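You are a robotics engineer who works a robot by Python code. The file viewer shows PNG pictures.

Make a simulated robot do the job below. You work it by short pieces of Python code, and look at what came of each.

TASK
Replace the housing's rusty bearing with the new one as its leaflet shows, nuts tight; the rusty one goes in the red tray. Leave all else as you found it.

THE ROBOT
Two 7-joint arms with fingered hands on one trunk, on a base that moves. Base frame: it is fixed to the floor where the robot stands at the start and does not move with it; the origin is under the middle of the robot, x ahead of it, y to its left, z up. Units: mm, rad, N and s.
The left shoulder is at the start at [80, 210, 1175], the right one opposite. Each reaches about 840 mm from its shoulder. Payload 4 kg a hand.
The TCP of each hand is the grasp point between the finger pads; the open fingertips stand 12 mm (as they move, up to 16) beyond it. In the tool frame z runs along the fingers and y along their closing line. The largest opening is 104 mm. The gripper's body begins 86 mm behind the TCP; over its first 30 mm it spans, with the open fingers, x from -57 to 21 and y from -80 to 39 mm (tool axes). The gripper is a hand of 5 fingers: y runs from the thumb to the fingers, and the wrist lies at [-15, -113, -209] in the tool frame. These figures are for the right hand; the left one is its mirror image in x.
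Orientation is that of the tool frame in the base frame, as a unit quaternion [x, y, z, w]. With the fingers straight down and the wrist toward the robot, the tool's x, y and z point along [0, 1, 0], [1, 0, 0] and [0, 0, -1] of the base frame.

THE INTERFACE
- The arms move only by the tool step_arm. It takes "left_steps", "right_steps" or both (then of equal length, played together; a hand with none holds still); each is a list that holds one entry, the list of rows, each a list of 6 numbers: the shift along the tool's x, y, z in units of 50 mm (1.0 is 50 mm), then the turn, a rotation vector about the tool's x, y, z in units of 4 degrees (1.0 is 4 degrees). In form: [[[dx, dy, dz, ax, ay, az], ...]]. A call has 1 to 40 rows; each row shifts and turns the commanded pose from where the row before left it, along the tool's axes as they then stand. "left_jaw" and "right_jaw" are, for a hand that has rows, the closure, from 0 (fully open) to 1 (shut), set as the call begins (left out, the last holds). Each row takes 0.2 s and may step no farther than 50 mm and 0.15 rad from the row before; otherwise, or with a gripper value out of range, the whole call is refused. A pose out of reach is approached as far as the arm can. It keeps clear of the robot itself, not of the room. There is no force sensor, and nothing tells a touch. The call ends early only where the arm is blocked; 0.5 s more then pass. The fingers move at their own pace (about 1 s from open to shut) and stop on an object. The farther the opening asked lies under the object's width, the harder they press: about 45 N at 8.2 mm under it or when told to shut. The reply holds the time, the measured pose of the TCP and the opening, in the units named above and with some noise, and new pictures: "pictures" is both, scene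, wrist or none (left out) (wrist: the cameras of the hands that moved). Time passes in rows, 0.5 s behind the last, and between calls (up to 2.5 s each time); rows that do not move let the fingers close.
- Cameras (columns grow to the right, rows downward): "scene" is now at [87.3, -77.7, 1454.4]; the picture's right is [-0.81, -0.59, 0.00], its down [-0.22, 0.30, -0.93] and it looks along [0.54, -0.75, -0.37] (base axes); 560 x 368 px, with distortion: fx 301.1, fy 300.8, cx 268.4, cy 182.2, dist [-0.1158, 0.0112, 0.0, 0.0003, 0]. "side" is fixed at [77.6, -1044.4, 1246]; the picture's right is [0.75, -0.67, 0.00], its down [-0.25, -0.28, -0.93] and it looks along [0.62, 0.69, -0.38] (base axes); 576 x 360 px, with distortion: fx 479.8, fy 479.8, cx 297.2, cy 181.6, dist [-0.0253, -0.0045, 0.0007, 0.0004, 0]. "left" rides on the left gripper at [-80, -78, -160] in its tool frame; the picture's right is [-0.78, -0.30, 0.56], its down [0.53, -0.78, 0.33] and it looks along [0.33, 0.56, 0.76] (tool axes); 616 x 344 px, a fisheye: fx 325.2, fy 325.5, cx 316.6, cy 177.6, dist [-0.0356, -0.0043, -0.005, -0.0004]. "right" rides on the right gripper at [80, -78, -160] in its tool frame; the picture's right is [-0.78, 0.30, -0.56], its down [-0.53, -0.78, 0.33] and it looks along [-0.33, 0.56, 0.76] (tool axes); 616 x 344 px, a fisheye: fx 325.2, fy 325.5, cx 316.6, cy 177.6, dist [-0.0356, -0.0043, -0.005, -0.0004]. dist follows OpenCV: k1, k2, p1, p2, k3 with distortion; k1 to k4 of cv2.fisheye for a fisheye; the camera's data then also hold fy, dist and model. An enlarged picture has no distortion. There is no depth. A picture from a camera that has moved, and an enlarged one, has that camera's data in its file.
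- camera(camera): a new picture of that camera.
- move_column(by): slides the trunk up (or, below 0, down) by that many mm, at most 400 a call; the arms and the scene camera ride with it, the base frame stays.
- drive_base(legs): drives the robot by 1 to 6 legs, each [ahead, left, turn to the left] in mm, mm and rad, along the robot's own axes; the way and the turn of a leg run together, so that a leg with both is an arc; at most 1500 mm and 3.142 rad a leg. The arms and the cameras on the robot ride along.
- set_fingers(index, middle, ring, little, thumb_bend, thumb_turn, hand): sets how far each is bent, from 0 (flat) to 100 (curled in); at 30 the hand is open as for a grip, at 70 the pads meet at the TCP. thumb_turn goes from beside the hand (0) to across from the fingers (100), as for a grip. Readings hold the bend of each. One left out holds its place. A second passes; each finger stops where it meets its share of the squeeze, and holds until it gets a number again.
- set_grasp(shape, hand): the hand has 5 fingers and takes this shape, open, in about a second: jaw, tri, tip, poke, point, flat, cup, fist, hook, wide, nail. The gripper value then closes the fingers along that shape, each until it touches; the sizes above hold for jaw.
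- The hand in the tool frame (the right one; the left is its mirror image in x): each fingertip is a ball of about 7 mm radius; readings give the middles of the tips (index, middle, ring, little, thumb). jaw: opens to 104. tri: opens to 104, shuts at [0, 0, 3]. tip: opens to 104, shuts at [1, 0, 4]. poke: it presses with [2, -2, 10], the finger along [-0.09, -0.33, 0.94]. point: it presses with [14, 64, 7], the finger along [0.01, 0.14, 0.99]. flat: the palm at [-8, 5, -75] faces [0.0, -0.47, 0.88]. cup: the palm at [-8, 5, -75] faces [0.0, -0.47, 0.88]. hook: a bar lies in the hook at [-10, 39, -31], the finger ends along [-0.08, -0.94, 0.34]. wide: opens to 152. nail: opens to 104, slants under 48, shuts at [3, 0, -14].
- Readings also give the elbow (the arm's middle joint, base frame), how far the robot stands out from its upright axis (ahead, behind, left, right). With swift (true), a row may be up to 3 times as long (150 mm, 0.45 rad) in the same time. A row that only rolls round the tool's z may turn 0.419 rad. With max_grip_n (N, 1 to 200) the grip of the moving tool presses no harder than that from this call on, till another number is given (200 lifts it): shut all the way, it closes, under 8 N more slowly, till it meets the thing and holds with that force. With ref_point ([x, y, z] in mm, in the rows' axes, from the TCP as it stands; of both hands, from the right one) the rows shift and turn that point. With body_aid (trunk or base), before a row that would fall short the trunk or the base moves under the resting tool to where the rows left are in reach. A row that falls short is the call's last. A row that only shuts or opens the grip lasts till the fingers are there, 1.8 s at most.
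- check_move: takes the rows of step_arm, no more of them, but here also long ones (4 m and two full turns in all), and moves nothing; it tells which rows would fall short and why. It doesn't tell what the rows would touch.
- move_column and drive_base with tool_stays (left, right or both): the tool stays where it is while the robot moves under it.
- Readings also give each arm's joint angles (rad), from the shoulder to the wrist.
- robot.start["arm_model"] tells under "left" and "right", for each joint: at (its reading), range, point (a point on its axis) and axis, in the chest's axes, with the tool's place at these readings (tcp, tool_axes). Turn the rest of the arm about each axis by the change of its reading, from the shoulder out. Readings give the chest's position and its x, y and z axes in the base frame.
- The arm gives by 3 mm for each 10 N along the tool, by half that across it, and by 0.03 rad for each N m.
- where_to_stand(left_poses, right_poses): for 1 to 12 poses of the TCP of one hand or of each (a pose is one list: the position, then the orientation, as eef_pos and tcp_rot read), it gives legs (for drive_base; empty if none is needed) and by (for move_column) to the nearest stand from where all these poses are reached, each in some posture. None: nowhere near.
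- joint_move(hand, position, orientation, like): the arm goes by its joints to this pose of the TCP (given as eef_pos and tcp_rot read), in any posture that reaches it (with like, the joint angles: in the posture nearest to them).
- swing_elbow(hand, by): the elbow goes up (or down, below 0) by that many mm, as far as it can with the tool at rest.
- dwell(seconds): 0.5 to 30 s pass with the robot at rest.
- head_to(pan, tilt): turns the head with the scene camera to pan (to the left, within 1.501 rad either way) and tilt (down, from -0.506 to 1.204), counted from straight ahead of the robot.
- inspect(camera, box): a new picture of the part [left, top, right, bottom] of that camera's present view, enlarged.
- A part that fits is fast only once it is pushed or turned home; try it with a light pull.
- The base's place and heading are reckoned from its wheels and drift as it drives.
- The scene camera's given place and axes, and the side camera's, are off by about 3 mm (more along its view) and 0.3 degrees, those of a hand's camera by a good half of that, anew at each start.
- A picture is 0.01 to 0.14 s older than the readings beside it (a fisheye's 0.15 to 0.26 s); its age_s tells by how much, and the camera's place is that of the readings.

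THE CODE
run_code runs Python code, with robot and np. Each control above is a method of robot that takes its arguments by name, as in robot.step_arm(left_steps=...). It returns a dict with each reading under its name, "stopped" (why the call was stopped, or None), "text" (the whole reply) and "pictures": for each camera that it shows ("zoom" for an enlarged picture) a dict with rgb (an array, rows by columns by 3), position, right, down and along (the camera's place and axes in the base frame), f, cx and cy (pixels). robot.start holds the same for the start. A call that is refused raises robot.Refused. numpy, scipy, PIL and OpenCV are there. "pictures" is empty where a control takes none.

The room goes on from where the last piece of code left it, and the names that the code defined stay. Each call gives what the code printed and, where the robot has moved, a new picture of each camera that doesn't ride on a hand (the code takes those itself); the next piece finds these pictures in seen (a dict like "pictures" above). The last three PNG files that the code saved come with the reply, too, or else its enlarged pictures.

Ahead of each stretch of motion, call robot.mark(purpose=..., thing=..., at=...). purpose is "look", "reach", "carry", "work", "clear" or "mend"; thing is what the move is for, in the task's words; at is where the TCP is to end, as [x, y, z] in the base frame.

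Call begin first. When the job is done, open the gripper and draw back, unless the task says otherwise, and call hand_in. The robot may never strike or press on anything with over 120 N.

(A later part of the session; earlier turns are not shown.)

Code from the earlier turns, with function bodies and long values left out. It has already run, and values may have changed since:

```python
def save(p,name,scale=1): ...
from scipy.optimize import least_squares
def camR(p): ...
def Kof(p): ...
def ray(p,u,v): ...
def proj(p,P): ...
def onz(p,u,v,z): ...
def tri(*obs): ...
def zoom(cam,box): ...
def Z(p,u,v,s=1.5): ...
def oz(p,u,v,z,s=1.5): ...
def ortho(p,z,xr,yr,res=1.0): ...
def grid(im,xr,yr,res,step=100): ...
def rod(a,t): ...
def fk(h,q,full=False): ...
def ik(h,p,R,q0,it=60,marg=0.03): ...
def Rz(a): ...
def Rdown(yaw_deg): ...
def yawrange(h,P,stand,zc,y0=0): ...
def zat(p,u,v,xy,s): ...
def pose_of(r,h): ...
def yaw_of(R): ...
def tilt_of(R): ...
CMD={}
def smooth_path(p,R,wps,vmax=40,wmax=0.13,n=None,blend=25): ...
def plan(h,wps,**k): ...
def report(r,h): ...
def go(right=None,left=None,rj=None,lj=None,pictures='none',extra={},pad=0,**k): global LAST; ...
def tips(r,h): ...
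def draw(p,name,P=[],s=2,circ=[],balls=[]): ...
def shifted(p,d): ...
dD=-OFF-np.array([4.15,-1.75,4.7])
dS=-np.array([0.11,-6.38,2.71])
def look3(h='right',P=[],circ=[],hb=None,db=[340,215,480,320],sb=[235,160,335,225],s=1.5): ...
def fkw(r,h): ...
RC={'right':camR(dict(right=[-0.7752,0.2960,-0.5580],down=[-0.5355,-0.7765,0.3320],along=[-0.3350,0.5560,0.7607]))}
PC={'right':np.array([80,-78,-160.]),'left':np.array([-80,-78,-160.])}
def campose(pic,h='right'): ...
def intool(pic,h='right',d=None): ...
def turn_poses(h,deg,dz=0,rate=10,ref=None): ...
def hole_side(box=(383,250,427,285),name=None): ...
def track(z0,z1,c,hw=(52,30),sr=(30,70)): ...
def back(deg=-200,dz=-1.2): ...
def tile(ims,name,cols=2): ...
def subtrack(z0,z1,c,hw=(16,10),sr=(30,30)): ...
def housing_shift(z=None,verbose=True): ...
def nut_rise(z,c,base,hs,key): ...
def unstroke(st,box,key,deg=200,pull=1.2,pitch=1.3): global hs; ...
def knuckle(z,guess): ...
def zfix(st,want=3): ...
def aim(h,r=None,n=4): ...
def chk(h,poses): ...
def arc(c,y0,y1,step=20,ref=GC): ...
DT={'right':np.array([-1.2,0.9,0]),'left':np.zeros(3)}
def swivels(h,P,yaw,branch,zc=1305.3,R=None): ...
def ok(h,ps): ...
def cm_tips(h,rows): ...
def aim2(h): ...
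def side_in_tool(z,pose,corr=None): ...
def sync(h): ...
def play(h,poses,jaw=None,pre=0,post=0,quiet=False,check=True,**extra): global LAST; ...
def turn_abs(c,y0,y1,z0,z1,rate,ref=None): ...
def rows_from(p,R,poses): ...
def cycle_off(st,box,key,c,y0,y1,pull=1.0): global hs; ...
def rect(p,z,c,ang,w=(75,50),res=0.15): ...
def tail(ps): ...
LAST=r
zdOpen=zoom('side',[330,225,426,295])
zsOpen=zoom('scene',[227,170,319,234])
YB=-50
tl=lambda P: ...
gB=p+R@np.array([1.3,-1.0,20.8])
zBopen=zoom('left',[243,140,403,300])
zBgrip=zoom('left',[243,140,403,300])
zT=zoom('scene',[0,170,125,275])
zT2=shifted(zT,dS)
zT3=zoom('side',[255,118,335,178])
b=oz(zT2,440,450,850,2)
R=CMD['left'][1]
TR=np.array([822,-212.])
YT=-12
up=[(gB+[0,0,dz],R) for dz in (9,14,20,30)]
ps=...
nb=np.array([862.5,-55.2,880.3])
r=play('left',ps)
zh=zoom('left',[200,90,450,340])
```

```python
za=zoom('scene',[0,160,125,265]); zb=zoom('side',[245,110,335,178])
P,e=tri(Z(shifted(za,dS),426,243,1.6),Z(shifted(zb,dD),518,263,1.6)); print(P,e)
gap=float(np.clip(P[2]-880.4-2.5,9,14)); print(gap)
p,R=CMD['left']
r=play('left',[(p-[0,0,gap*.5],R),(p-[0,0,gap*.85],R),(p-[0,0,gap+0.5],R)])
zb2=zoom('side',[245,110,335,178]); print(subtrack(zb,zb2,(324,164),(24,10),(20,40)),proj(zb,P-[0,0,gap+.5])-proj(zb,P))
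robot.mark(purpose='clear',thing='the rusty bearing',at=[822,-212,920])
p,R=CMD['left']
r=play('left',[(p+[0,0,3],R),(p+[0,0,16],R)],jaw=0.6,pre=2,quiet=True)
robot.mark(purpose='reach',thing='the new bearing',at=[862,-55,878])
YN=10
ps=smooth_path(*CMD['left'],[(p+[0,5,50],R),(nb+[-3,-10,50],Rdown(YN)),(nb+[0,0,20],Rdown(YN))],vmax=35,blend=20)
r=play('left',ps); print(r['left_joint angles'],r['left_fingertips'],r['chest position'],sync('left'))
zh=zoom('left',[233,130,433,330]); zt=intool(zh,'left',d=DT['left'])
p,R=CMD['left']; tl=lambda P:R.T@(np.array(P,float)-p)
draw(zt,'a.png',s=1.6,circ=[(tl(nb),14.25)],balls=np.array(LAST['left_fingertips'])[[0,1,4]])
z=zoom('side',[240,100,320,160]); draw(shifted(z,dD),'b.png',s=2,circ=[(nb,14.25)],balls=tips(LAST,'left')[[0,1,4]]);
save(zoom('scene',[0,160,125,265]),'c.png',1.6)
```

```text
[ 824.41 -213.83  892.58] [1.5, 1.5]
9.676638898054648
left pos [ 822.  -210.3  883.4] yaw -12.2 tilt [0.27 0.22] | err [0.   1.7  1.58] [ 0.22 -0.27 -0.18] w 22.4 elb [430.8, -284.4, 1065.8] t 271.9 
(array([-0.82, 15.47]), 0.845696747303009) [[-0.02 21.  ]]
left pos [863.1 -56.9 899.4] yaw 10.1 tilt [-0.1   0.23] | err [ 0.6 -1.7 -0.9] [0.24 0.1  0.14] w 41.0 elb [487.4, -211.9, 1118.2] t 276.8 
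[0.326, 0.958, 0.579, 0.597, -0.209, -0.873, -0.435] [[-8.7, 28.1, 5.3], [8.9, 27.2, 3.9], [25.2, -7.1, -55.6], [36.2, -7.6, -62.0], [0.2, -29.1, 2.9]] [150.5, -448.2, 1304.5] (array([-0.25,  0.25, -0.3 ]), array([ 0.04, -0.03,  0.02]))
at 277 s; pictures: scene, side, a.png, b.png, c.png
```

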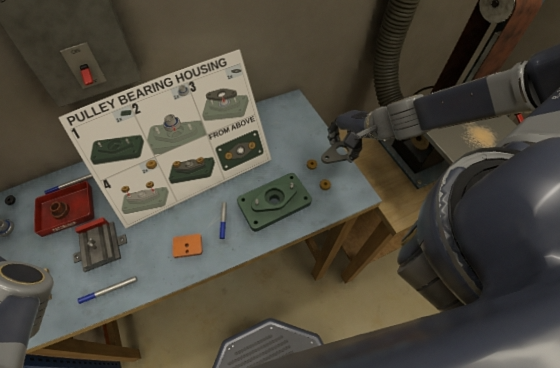

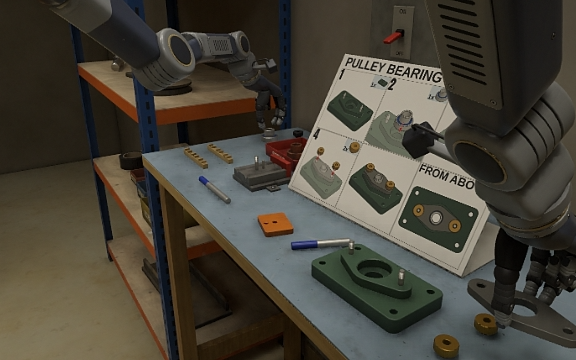

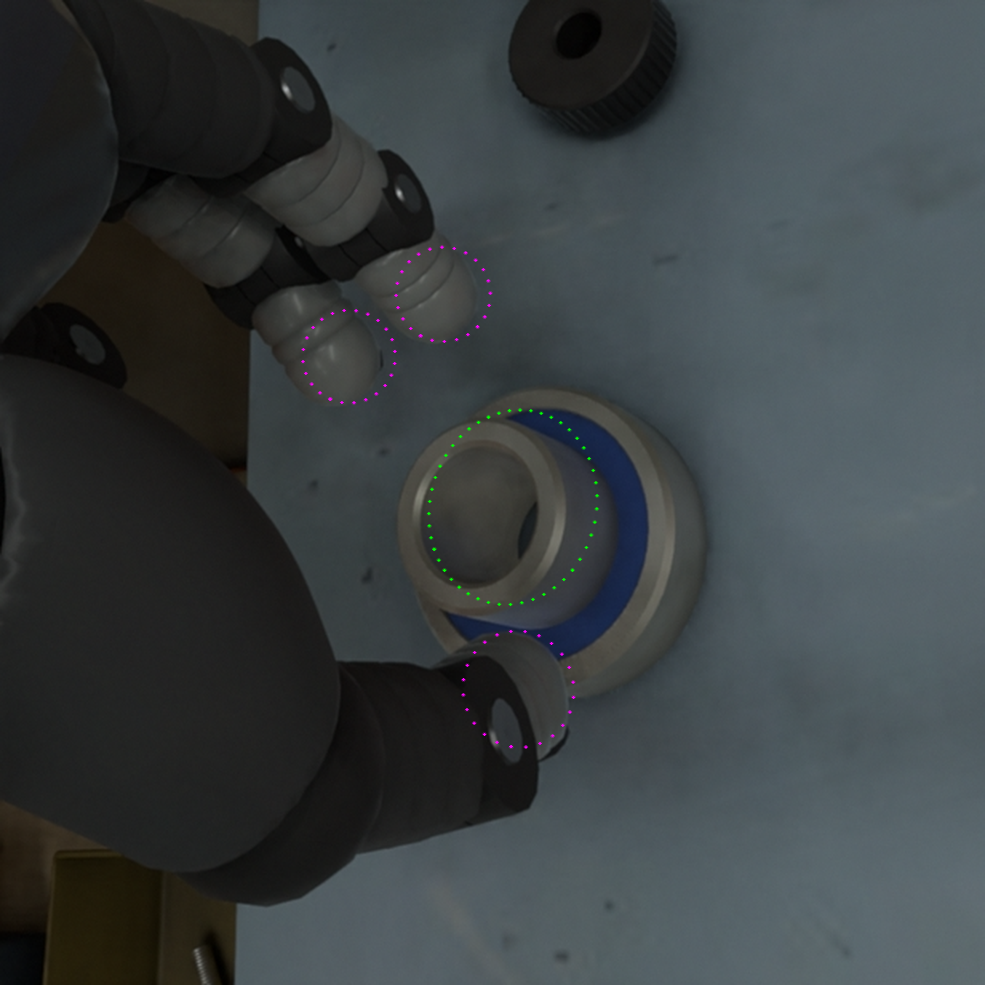

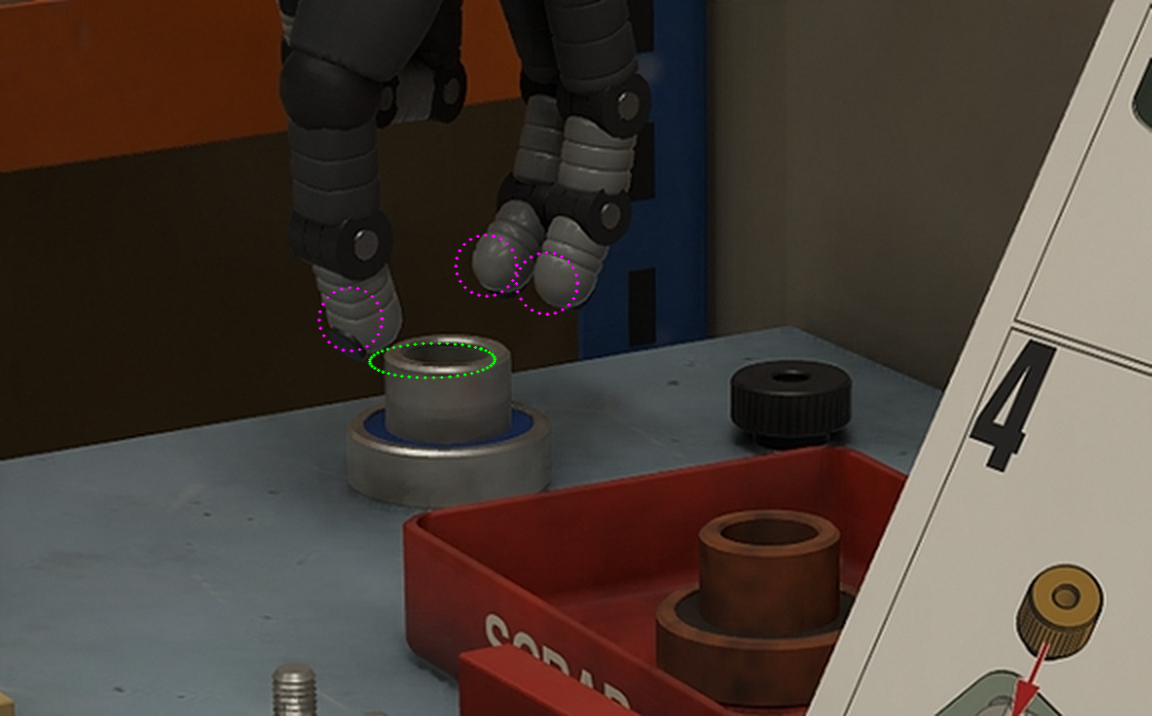

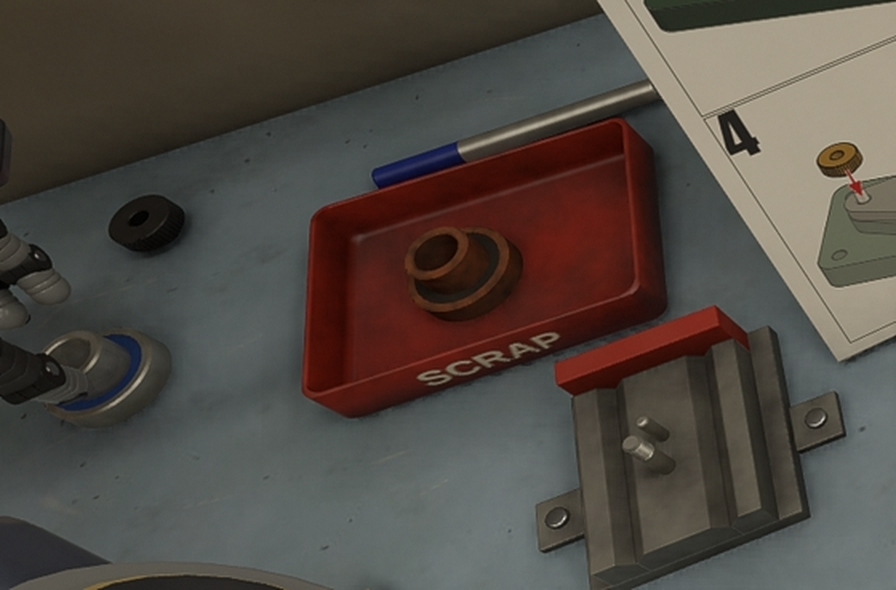

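```python
I_=oz(zt,434,296,3.7,1.6); M_=oz(zt,338,359,3.8,1.6); T_=oz(zt,511,691,3.2,1.6); print(I_,M_,T_)
zs_=side_in_tool(z,CMD['left'],[(T_,(367,320),2),(I_,(562,279),2),(M_,(499,261),2)])
c,e=tri(Z(zt,482,517,1.6),Z(zs_,448,353,2)); print(c,e, CMD['left'][0]+CMD['left'][1]@c)
p,R=CMD['left']; dlt=c-np.array([1.5,0.7,-2.6]); print(dlt)
gN=p+R@dlt
r=play('left',[(p+R@(dlt*[.8,.8,.3]),R),(p+R@(dlt*[1,1,.7]),R),(p+R@(dlt*[1,1,.92]),R),(gN,R)],jaw=0.63)
zNopen=zoom('left',[243,140,403,300]); tile([zBopen['rgb'],zNopen['rgb']],'a.png'); save(zoom('side',[240,108,320,160]),'b.png',1.6)
```

```text
[-7.95 27.59  3.7 ] [10.74 27.74  3.8 ] [  1.39 -28.95   3.2 ]
side corr [[-4.93  4.11  1.06]
 [-5.08  3.78  1.55]
 [-4.54  3.81  0.43]]
[ 3.37  0.   17.67] [0.3, 0.3] [861.68 -51.62 882.33]
[ 1.87 -0.7  20.27]
left pos [862.2 -53.4 880.8] yaw 10.1 tilt [-0.1   0.23] | err [ 0.95 -0.18  1.07] [0.2  0.13 0.12] w 38.3 elb [486.7, -209.1, 1120.0] t 277.8
at 278 s; pictures: scene, side, a.png, b.png
```

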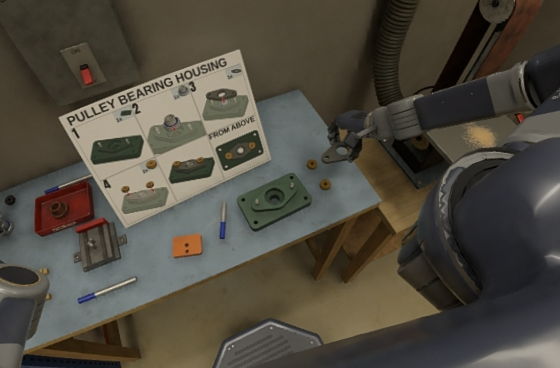

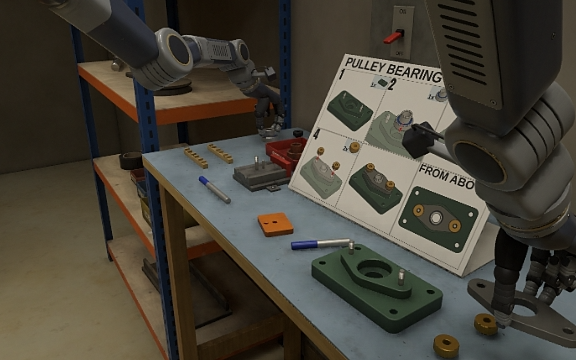

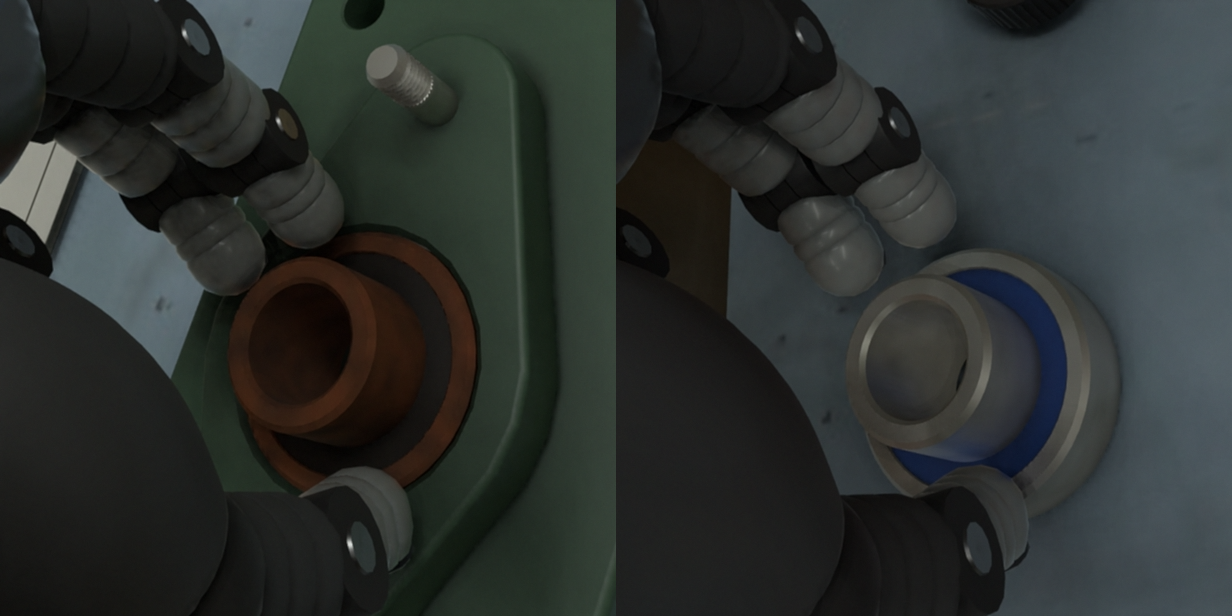

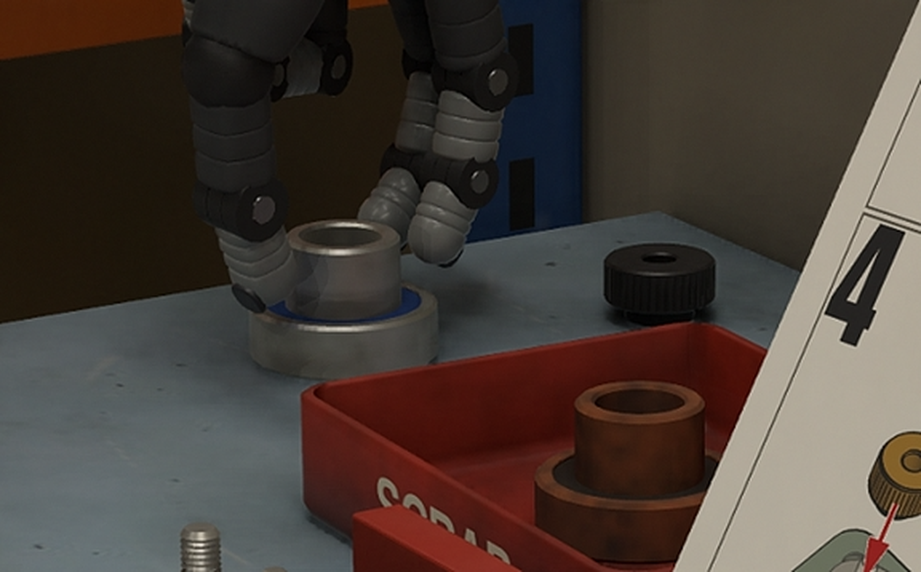

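```python
p,R=CMD['left']; gN=p+R@np.array([0.9,-1.6,0.3])
r=play('left',[(gN,R)],quiet=True)
r=play('left',[],jaw=0.8,pre=2); print(r['left_fingertips'])
zNgrip=zoom('left',[243,140,403,300]); tile([zBgrip['rgb'],zNgrip['rgb']],'a.png')
```

```text
left pos [860.4 -53.4 880.2] yaw 10.1 tilt [-0.1   0.23] | err [ 0.88 -0.79  0.77] [0.2  0.13 0.12] w 21.9 elb [483.4, -211.5, 1119.6] t 280.0 
[[-8.4, 18.1, 4.4], [9.2, 17.9, 2.9], [25.2, -6.9, -61.3], [35.8, -7.7, -67.0], [-0.3, -17.6, 1.9]]
at 280 s; pictures: scene, side, a.png
```

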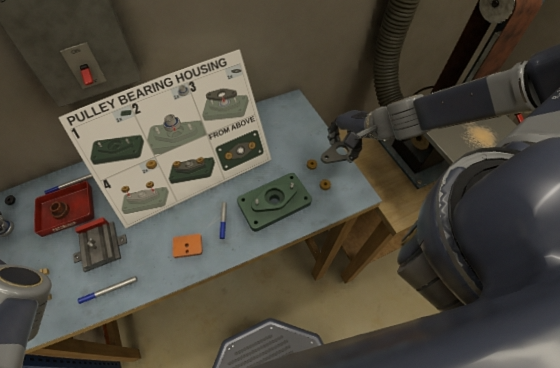

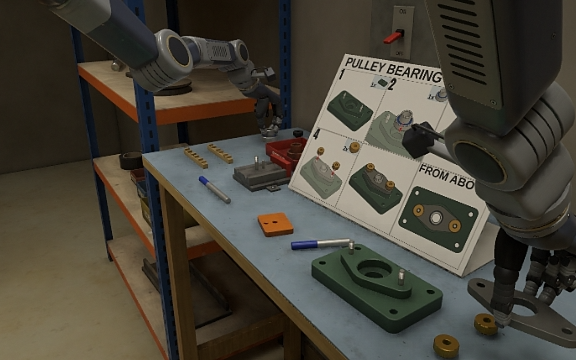

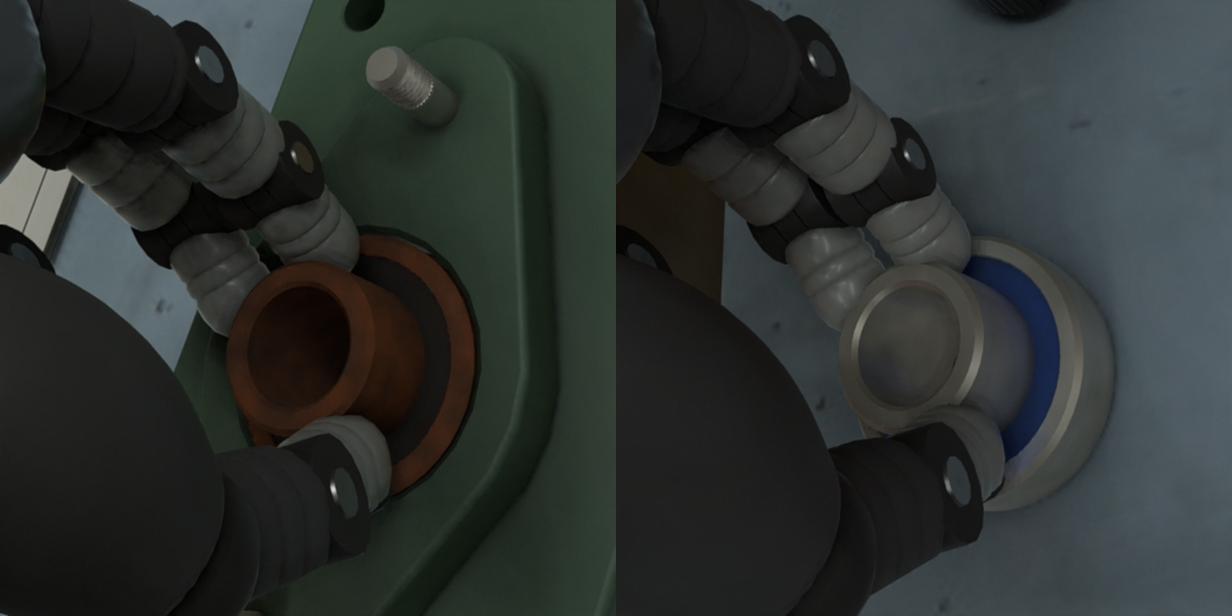

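```python
robot.mark(purpose='carry',thing='the new bearing',at=[534,-698,901])
sync('left'); p,R=CMD['left']; RB=Rdown(YB)
up=[(p+[0,0,5],R),(p+[0,0,20],R)]
ps=up+smooth_path(*up[-1],[(p+[-25,-10,75],R),(np.array([690,-225,972.]),Rdown(-15)),(np.array([580,-400,972.]),Rdown(-35)),(gB+[0,3,62],RB),(gB+[0,0,40],RB),(gB+[0,0,20.5],RB)],vmax=42,blend=35)
r=play('left',ps); print(r['left_joint angles'],r['left_fingertips'],sync('left'))
zh=zoom('left',[243,140,423,320]); save(zh,'a.png',1.8)
z=zoom('side',[330,225,426,295]); save(z,'b.png',2)
zs=zoom('scene',[237,170,311,222]); save(zs,'c.png',1.6)
```

```text
left pos [ 537.1 -699.2  920. ] yaw -49.9 tilt [-0.11 -0.04] | err [ 2.71 -0.79 -1.7 ] [-0.04  0.11  0.13] w 22.4 elb [315.4, -360.0, 1035.7] t 285.7 
[-0.92, 0.513, 0.066, 1.318, -0.106, -1.185, 0.12] [[-8.0, 18.0, 4.1], [8.8, 17.5, 3.9], [25.0, -3.9, -65.2], [36.3, -5.7, -70.5], [0.1, -19.3, 3.2]] (array([-0.04,  0.16,  0.3 ]), array([-0.02,  0.01,  0.02]))
at 286 s; pictures: scene, side, a.png, b.png, c.png
```

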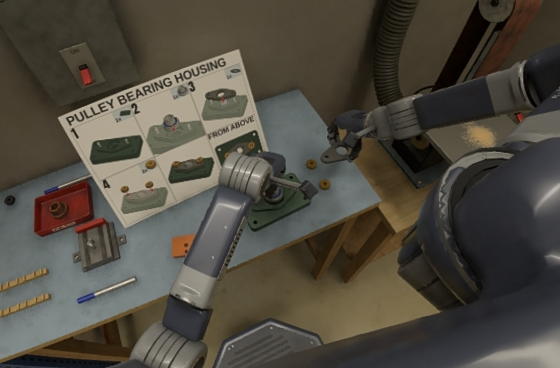

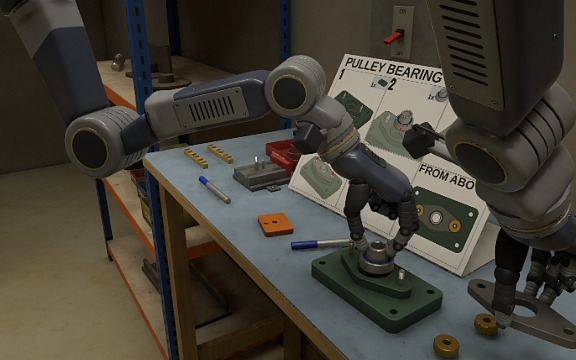

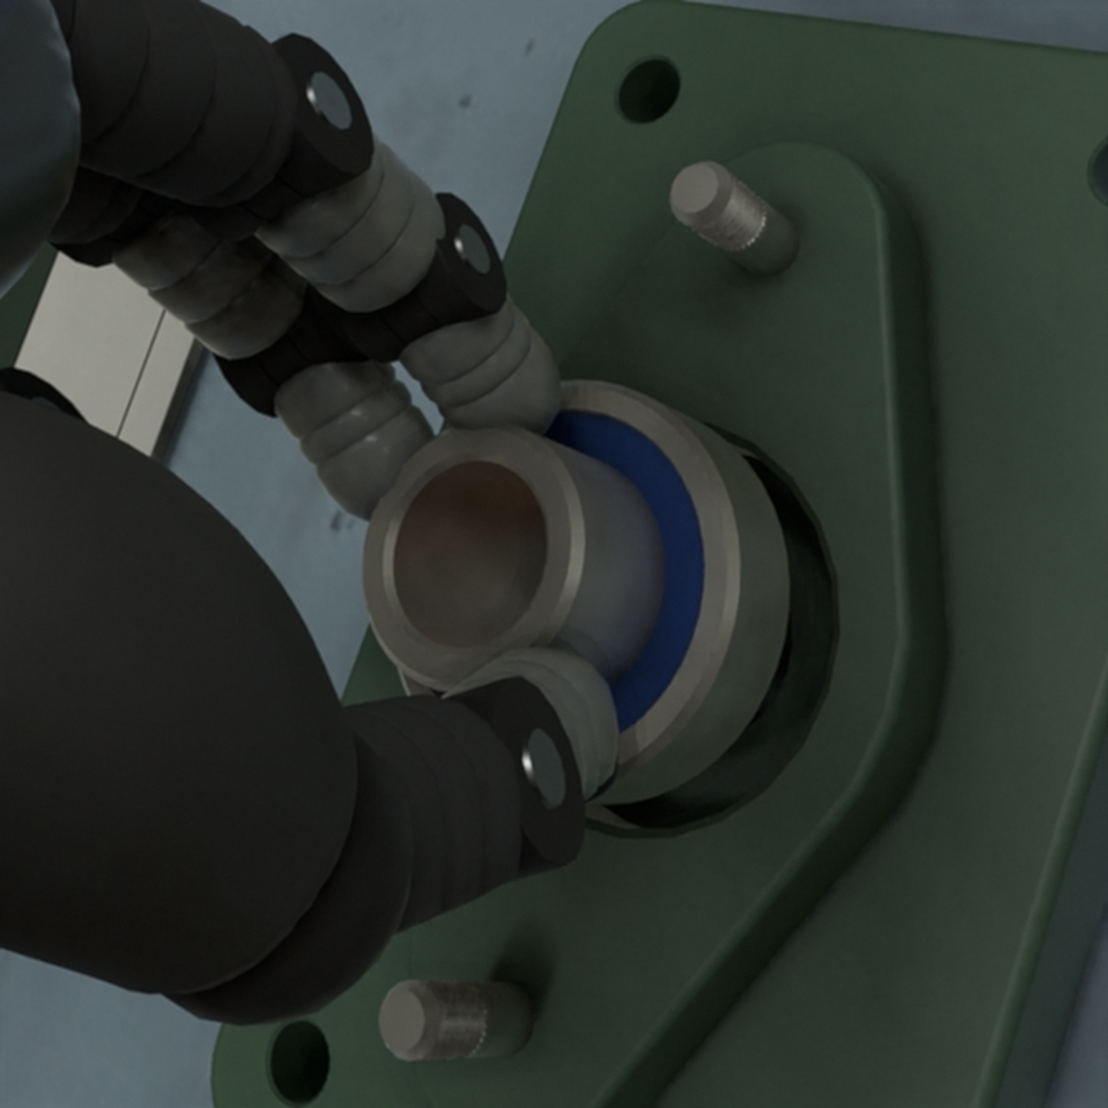

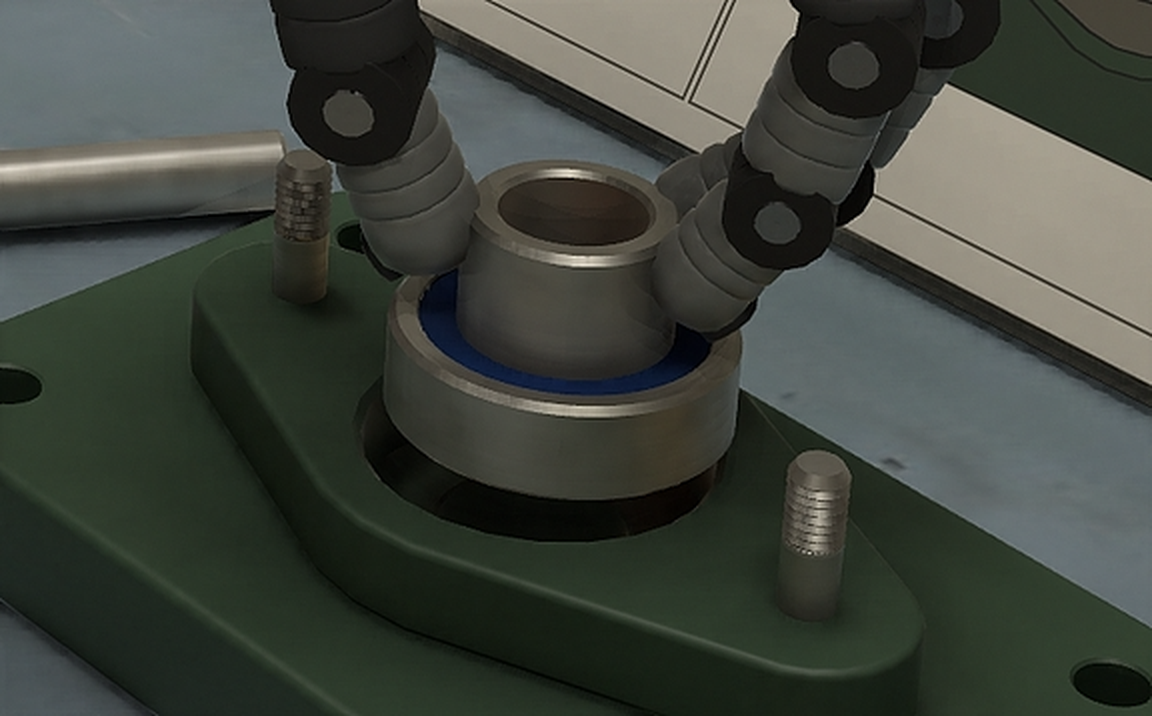

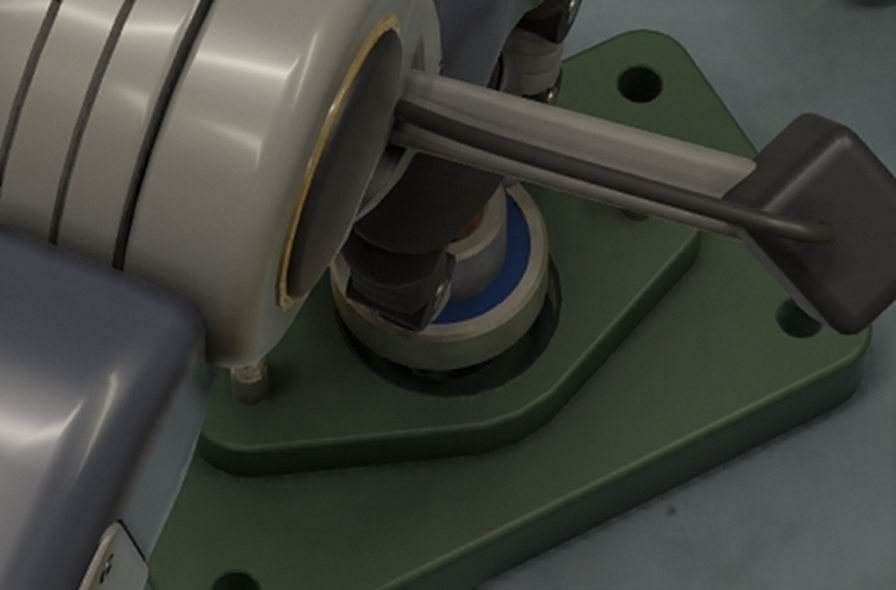

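```python
def fit_circles(views,r,c0):
    """views: list of (cam, [(u,v),..], scale); horizontal circle, radius r"""
    a=np.linspace(0,2*np.pi,361); U=np.stack([np.cos(a),np.sin(a),0*a],1)
    def res(x):
        out=[]
        for cam,pts,s in views:
            uv=(proj(cam,x[:3]+(r if r else x[3])*U)+.5)*s-.5
            for q in pts:
                d=np.linalg.norm(uv-q,axis=1); i=min(max(d.argmin(),1),359); t=uv[i+1]-uv[i-1]; t/=np.linalg.norm(t); out.append(np.cross(t,q-uv[i]))
        return np.array(out)
    x0=np.r_[c0] if r else np.r_[c0,23.5]
    s=least_squares(res,x0,diff_step=None,x_scale=1.0); return s.x,np.abs(s.fun).max()
zt=intool(zh,'left'); pose=CMD['left']
# register side camera to the hand camera by the two stud tops and the collar
zs_=side_in_tool(z,pose)
obs=[((699,187),(304,160)),((404,1018),(819,463))]
obsH=dict(studR=((699,189),(819,463)),studL=((403,1019),(304,160)),collar=((474,555),(575,211)))
for k,(a_,b_) in obsH.items(): print(k,tri(Z(zt,*a_,1.8),Z(zs_,*b_,2)))
```

```text
studR (array([-33.88,  34.62,  16.7 ]), [0.5, 0.5])
studL (array([ 39.45, -33.1 ,  19.51]), [1.3, 1.3])
collar (array([4.54, 3.79, 5.07]), [0.9, 0.9])
at 286 s; pictures: none, as the robot has not moved
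```

```python
zO=shifted(zdOpen,dD); zsO=shifted(zsOpen,dS)
zfull=shifted(housing_shift()['z'],dD)
W={}
for k,(a_,b_) in dict(studL=((304,160),(370,341)),studR=((819,463),(772,155)),hFL=((370,238),(213,338)),hFR=((1114,683),(768,82))).items():
    W[k],e=tri(Z(zO,*a_,2),Z(zsO,*b_,2)); print(k,W[k],e)
for k,(a_,z_) in dict(studL=((304,160),907.5),studR=((819,463),907.5),hFL=((370,238),872.8),hFR=((1114,683),872.8)).items():
    W[k]=oz(zO,*a_,z_,2); print(k,W[k])
print(np.linalg.norm(W['studL']-W['studR']),np.linalg.norm(W['hFL']-W['hFR']))
def world_cam(pic,h,pose):
    p,R=pose; q=dict(pic); q['position']=p+R@(PC[h]+DT[h]); q['right'],q['down'],q['along']=(R@RC[h]).T; return q
def register(pic,h,obs,s,pose=None):
    p,R=pose or CMD[h]
    f=lambda x:(p+x[:3],Rz(x[3]/200)@R)
    def res(x):
        cam=world_cam(pic,h,f(x)); return np.concatenate([(proj(cam,P)[0]+.5)*s-.5-uv for P,uv in obs]+[x[3:]*1.0])
    o=least_squares(res,np.zeros(4),diff_step=None); print('reg',o.x[:3],np.degrees(o.x[3]/200).round(2),'res',o.fun[:-1].round(1)); return world_cam(pic,h,f(o.x)),f(o.x)
cam,pp=register(zh,'left',[(W['studR'],(699,189)),(W['studL'],(403,1019)),(W['hFR'],(649,90)),(W['hFL'],(300,1062))],1.8)
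zD=shifted(z,dD)
print('collar',tri(Z(cam,474,555,1.8),Z(zD,575,211,2)))
print('old collar',oz(zO,546,329,902.7,2),'mid studs',(W['studL']+W['studR'])/2)
print('bottom',fit_circles([(cam,[(790,590),(776,505),(770,690),(700,772),(620,802)],1.8),(zD,[(386,405),(420,455),(500,491),(580,500),(660,487),(720,450)],2)],23.4,[535,-700,893]))
print('seat',fit_circles([(cam,[(837,610),(822,535),(785,470),(810,725),(745,803),(660,837)],1.8),(zD,[(353,425),(380,483),(470,530),(560,542),(660,527),(727,460)],2)],None,[535,-700,887]))
```

```text
housing turn 3.86 shift at R [-5.14 -0.36] L [-11.44   0.49] n 3
studL [ 540.65 -652.31  906.44] [0.8, 0.8]
studR [ 531.18 -747.73  906.7 ] [1.1, 1.1]
hFL [ 577.55 -633.78  871.63] [0.6, 0.6]
hFR [ 564.01 -773.16  871.99] [1.3, 1.3]
studL [ 538.01 -653.67  907.5 ]
studR [ 528.53 -748.47  907.5 ]
hFL [ 575.17 -635.15  872.8 ]
hFR [ 561.19 -773.7   872.8 ]
95.27487449092428 139.25636737824627
reg [ 2.47 -4.42 -4.65] -0.13 res [-1.6 -0.2  1.   0.5  1.5  0.1 -0.7 -0.4]
collar (array([ 536.27, -701.95,  920.44]), [0.3, 0.3])
old collar [ 534.49 -700.23  902.7 ] mid studs [ 533.27 -701.07  907.5 ]
bottom (array([ 536.03, -702.26,  891.91]), np.float64(6.155971456580296))
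seat (array([ 533.9 , -700.98,  886.33,   24.6 ]), np.float64(2.517968217519325))
at 286 s; pictures: 591_zoom.png
```

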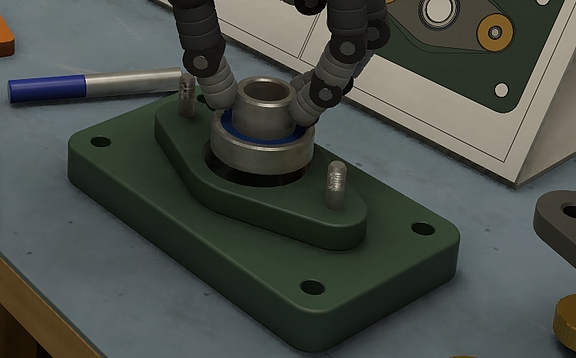

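```python
p,R=CMD['left']
r=play('left',[(p+[-2.2,1.0,-1],R),(p+[-2.2,1.0,-3],R)])
z1=zoom('side',[330,225,426,295]); zh1=zoom('left',[243,140,423,320]); save(z1,'b.png',2); save(zh1,'a.png',1.8)
d,sc=subtrack(z,z1,(287,105),(45,25)); print(d*2,sc)
o=[]
for k,uv in (('studR',(699,189)),('studL',(403,1019)),('hFR',(649,90)),('hFL',(300,1062))):
    dd,s_=subtrack(zh,zh1,np.array(uv)/1.8,(20,20)); o.append((W[k],np.array(uv)+dd*1.8))
dc,s_=subtrack(zh,zh1,np.array((474,555))/1.8,(50,50))
cam,pp=register(zh1,'left',o,1.8)
print('collar',tri(Z(cam,*(np.array((474,555))+dc*1.8),1.8),Z(shifted(z1,dD),*(np.array((575,211))+d*2),2)))
```

```text
left pos [ 533.3 -697.1  918.7] yaw -49.9 tilt [-0.11 -0.04] | err [ 1.15  0.15 -0.3 ] [-0.01  0.1   0.11] w 21.9 elb [315.2, -360.3, 1030.0] t 287.0 
[-23.86  11.52] 0.9637784361839294
reg [ 2.31 -2.8  -4.29] -0.32 res [ 0.2 -0.3 -2.6 -3.   1.9  1.   1.3  3.2]
collar (array([ 534.12, -699.48,  918.24]), [0.7, 0.7])
at 287 s; pictures: scene, side, b.png, a.png
```

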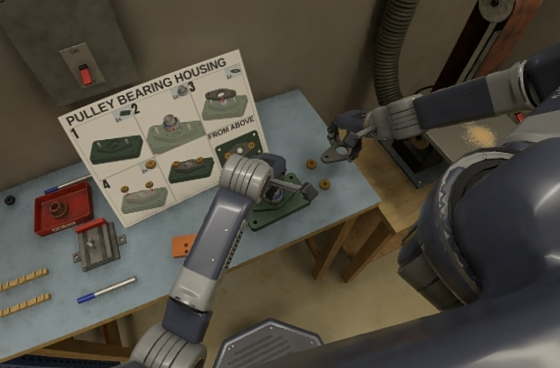

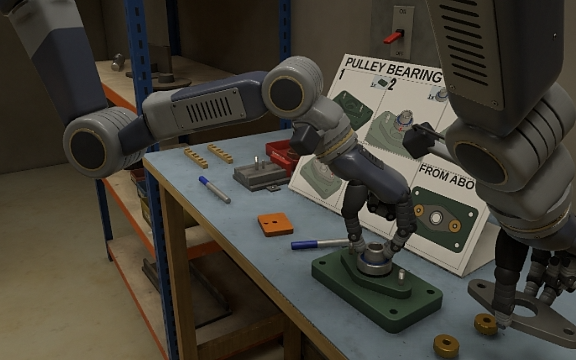

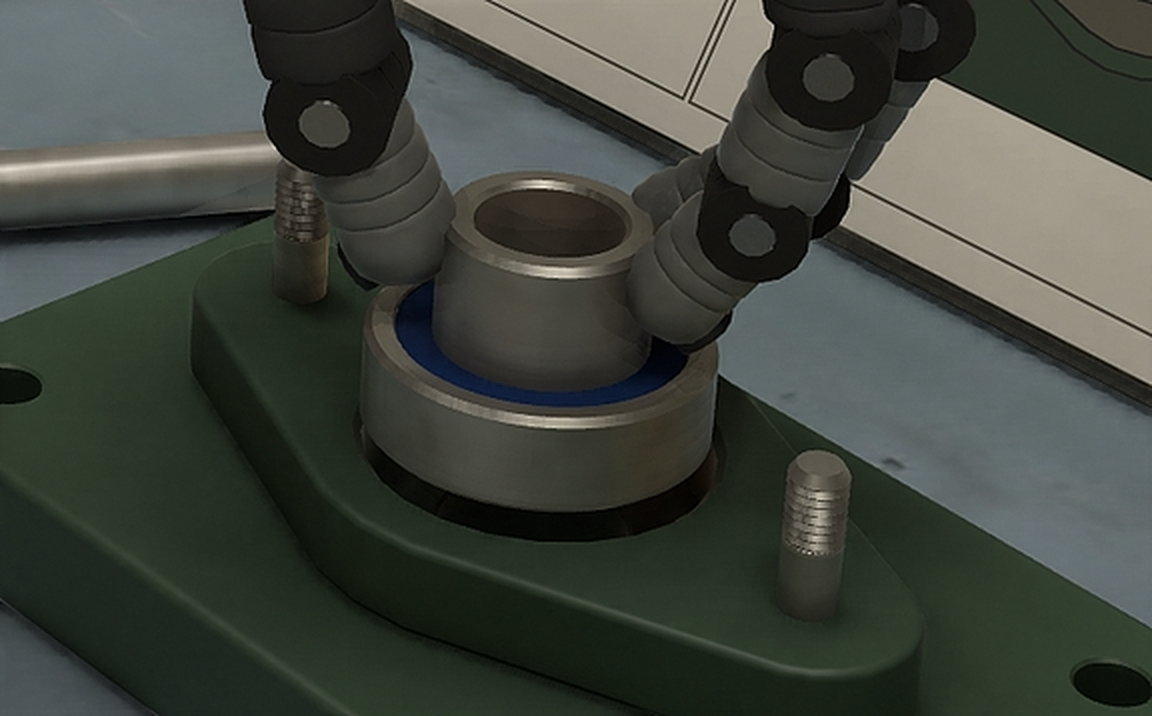

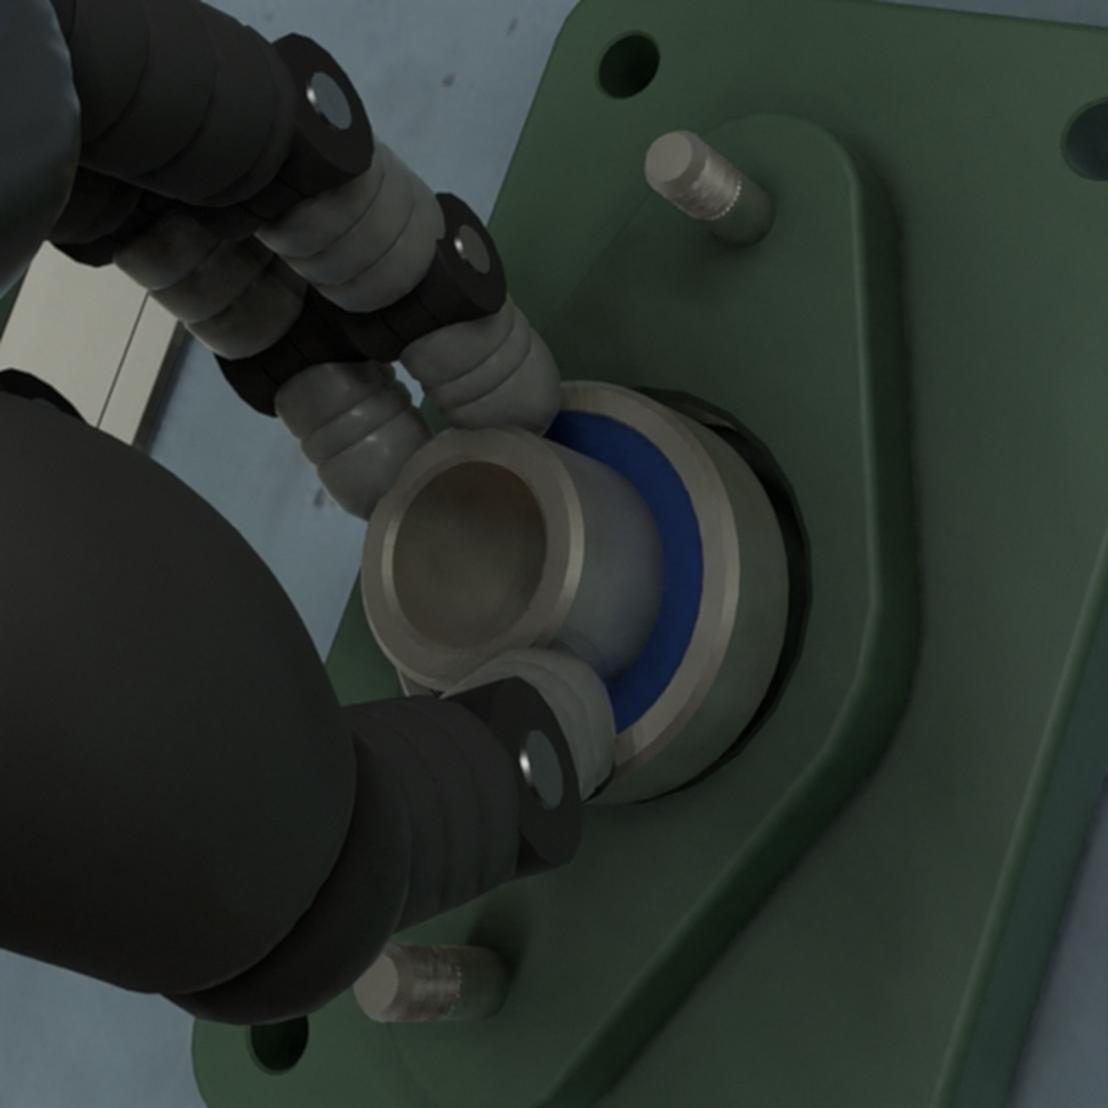

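```python
robot.mark(purpose='work',thing='the new bearing',at=[533,-698,901])
p,R=CMD['left']
r=play('left',[(p+[0,-0.9,-1.5],R),(p+[0,-0.9,-3.5],R),(p+[0,-0.9,-5.5],R),(p+[0,-0.9,-7.5],R)])
z2=zoom('side',[330,225,426,295]); zh2=zoom('left',[243,140,423,320]); save(z2,'b.png',2); save(zh2,'a.png',1.4)
d,sc=subtrack(z,z2,(287,105),(45,25),(30,60)); print(d*2,sc,r['left_fingertips'])
```

```text
left pos [ 532.9 -699.   914.3] yaw -49.9 tilt [ 0.04 -0.11] | err [ 0.75 -0.85  2.8 ] [-0.08 -0.05  0.11] w 22.9 elb [313.8, -358.9, 1030.1] t 288.2 
[-19.55  46.58] 0.8106313347816467 [[-8.8, 18.2, 4.6], [7.7, 18.1, 3.2], [25.0, -3.9, -65.2], [36.3, -5.7, -70.5], [0.4, -17.9, 1.5]]
at 288 s; pictures: scene, side, b.png, a.png
```

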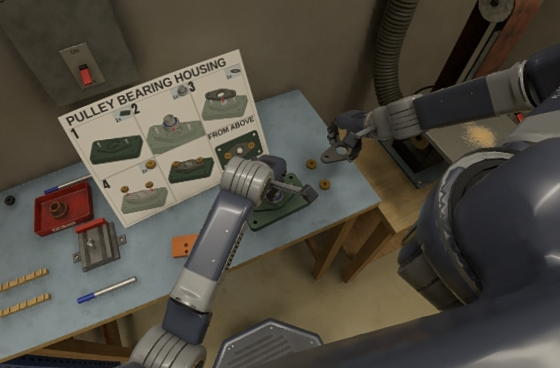

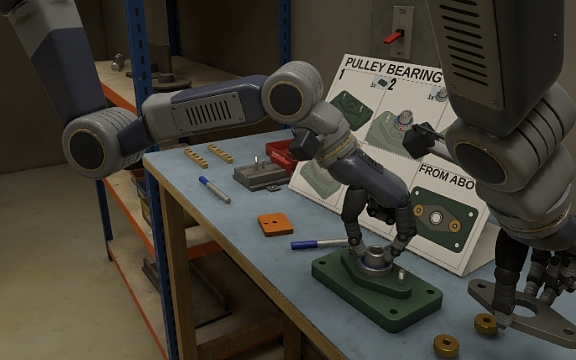

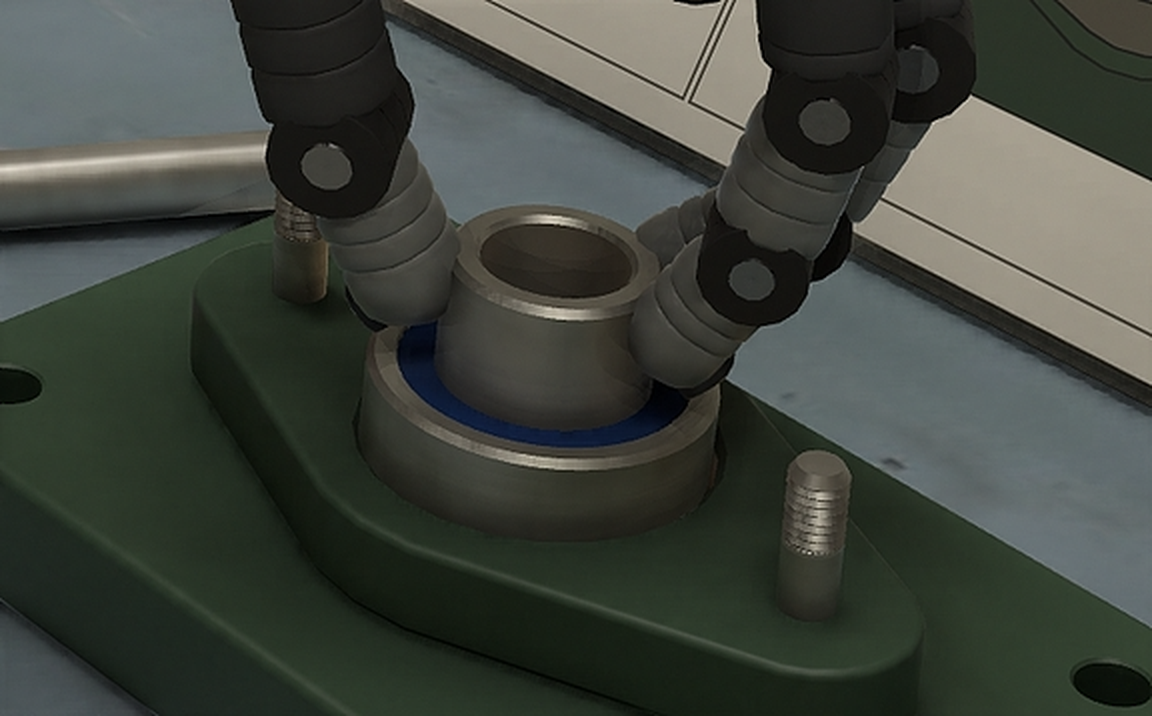

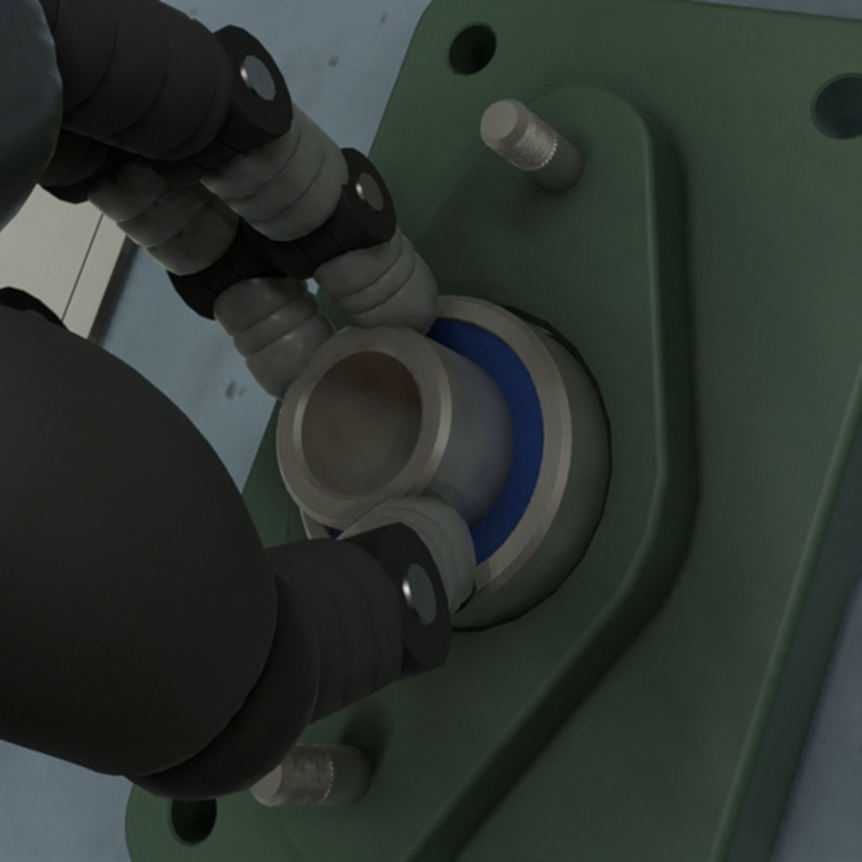

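```python
p,R=CMD['left']; yv=R[:,1]
r=play('left',[(p+[0,0,2.5],R),(p+[0,0,3.5]+0.8*yv,R)])
z3=zoom('side',[330,225,426,295]); zh3=zoom('left',[243,140,423,320]); save(z3,'b.png',2); save(zh3,'a.png',1.8)
d,sc=subtrack(z,z3,(287,105),(45,25),(30,60)); print(d*2,sc,r['left_fingertips'])
```

```text
left pos [ 532.5 -698.8  913.8] yaw -49.9 tilt [-0.15  0.07] | err [-0.16 -0.04 -1.2 ] [0.09 0.14 0.11] w 20.6 elb [313.9, -358.0, 1031.2] t 289.1 
[-22.72  46.43] 0.8266252279281616 [[-8.8, 18.2, 4.6], [8.0, 18.9, 3.9], [25.0, -3.9, -65.2], [36.3, -5.7, -70.5], [0.4, -19.0, 2.4]]
at 289 s; pictures: scene, side, b.png, a.png
```

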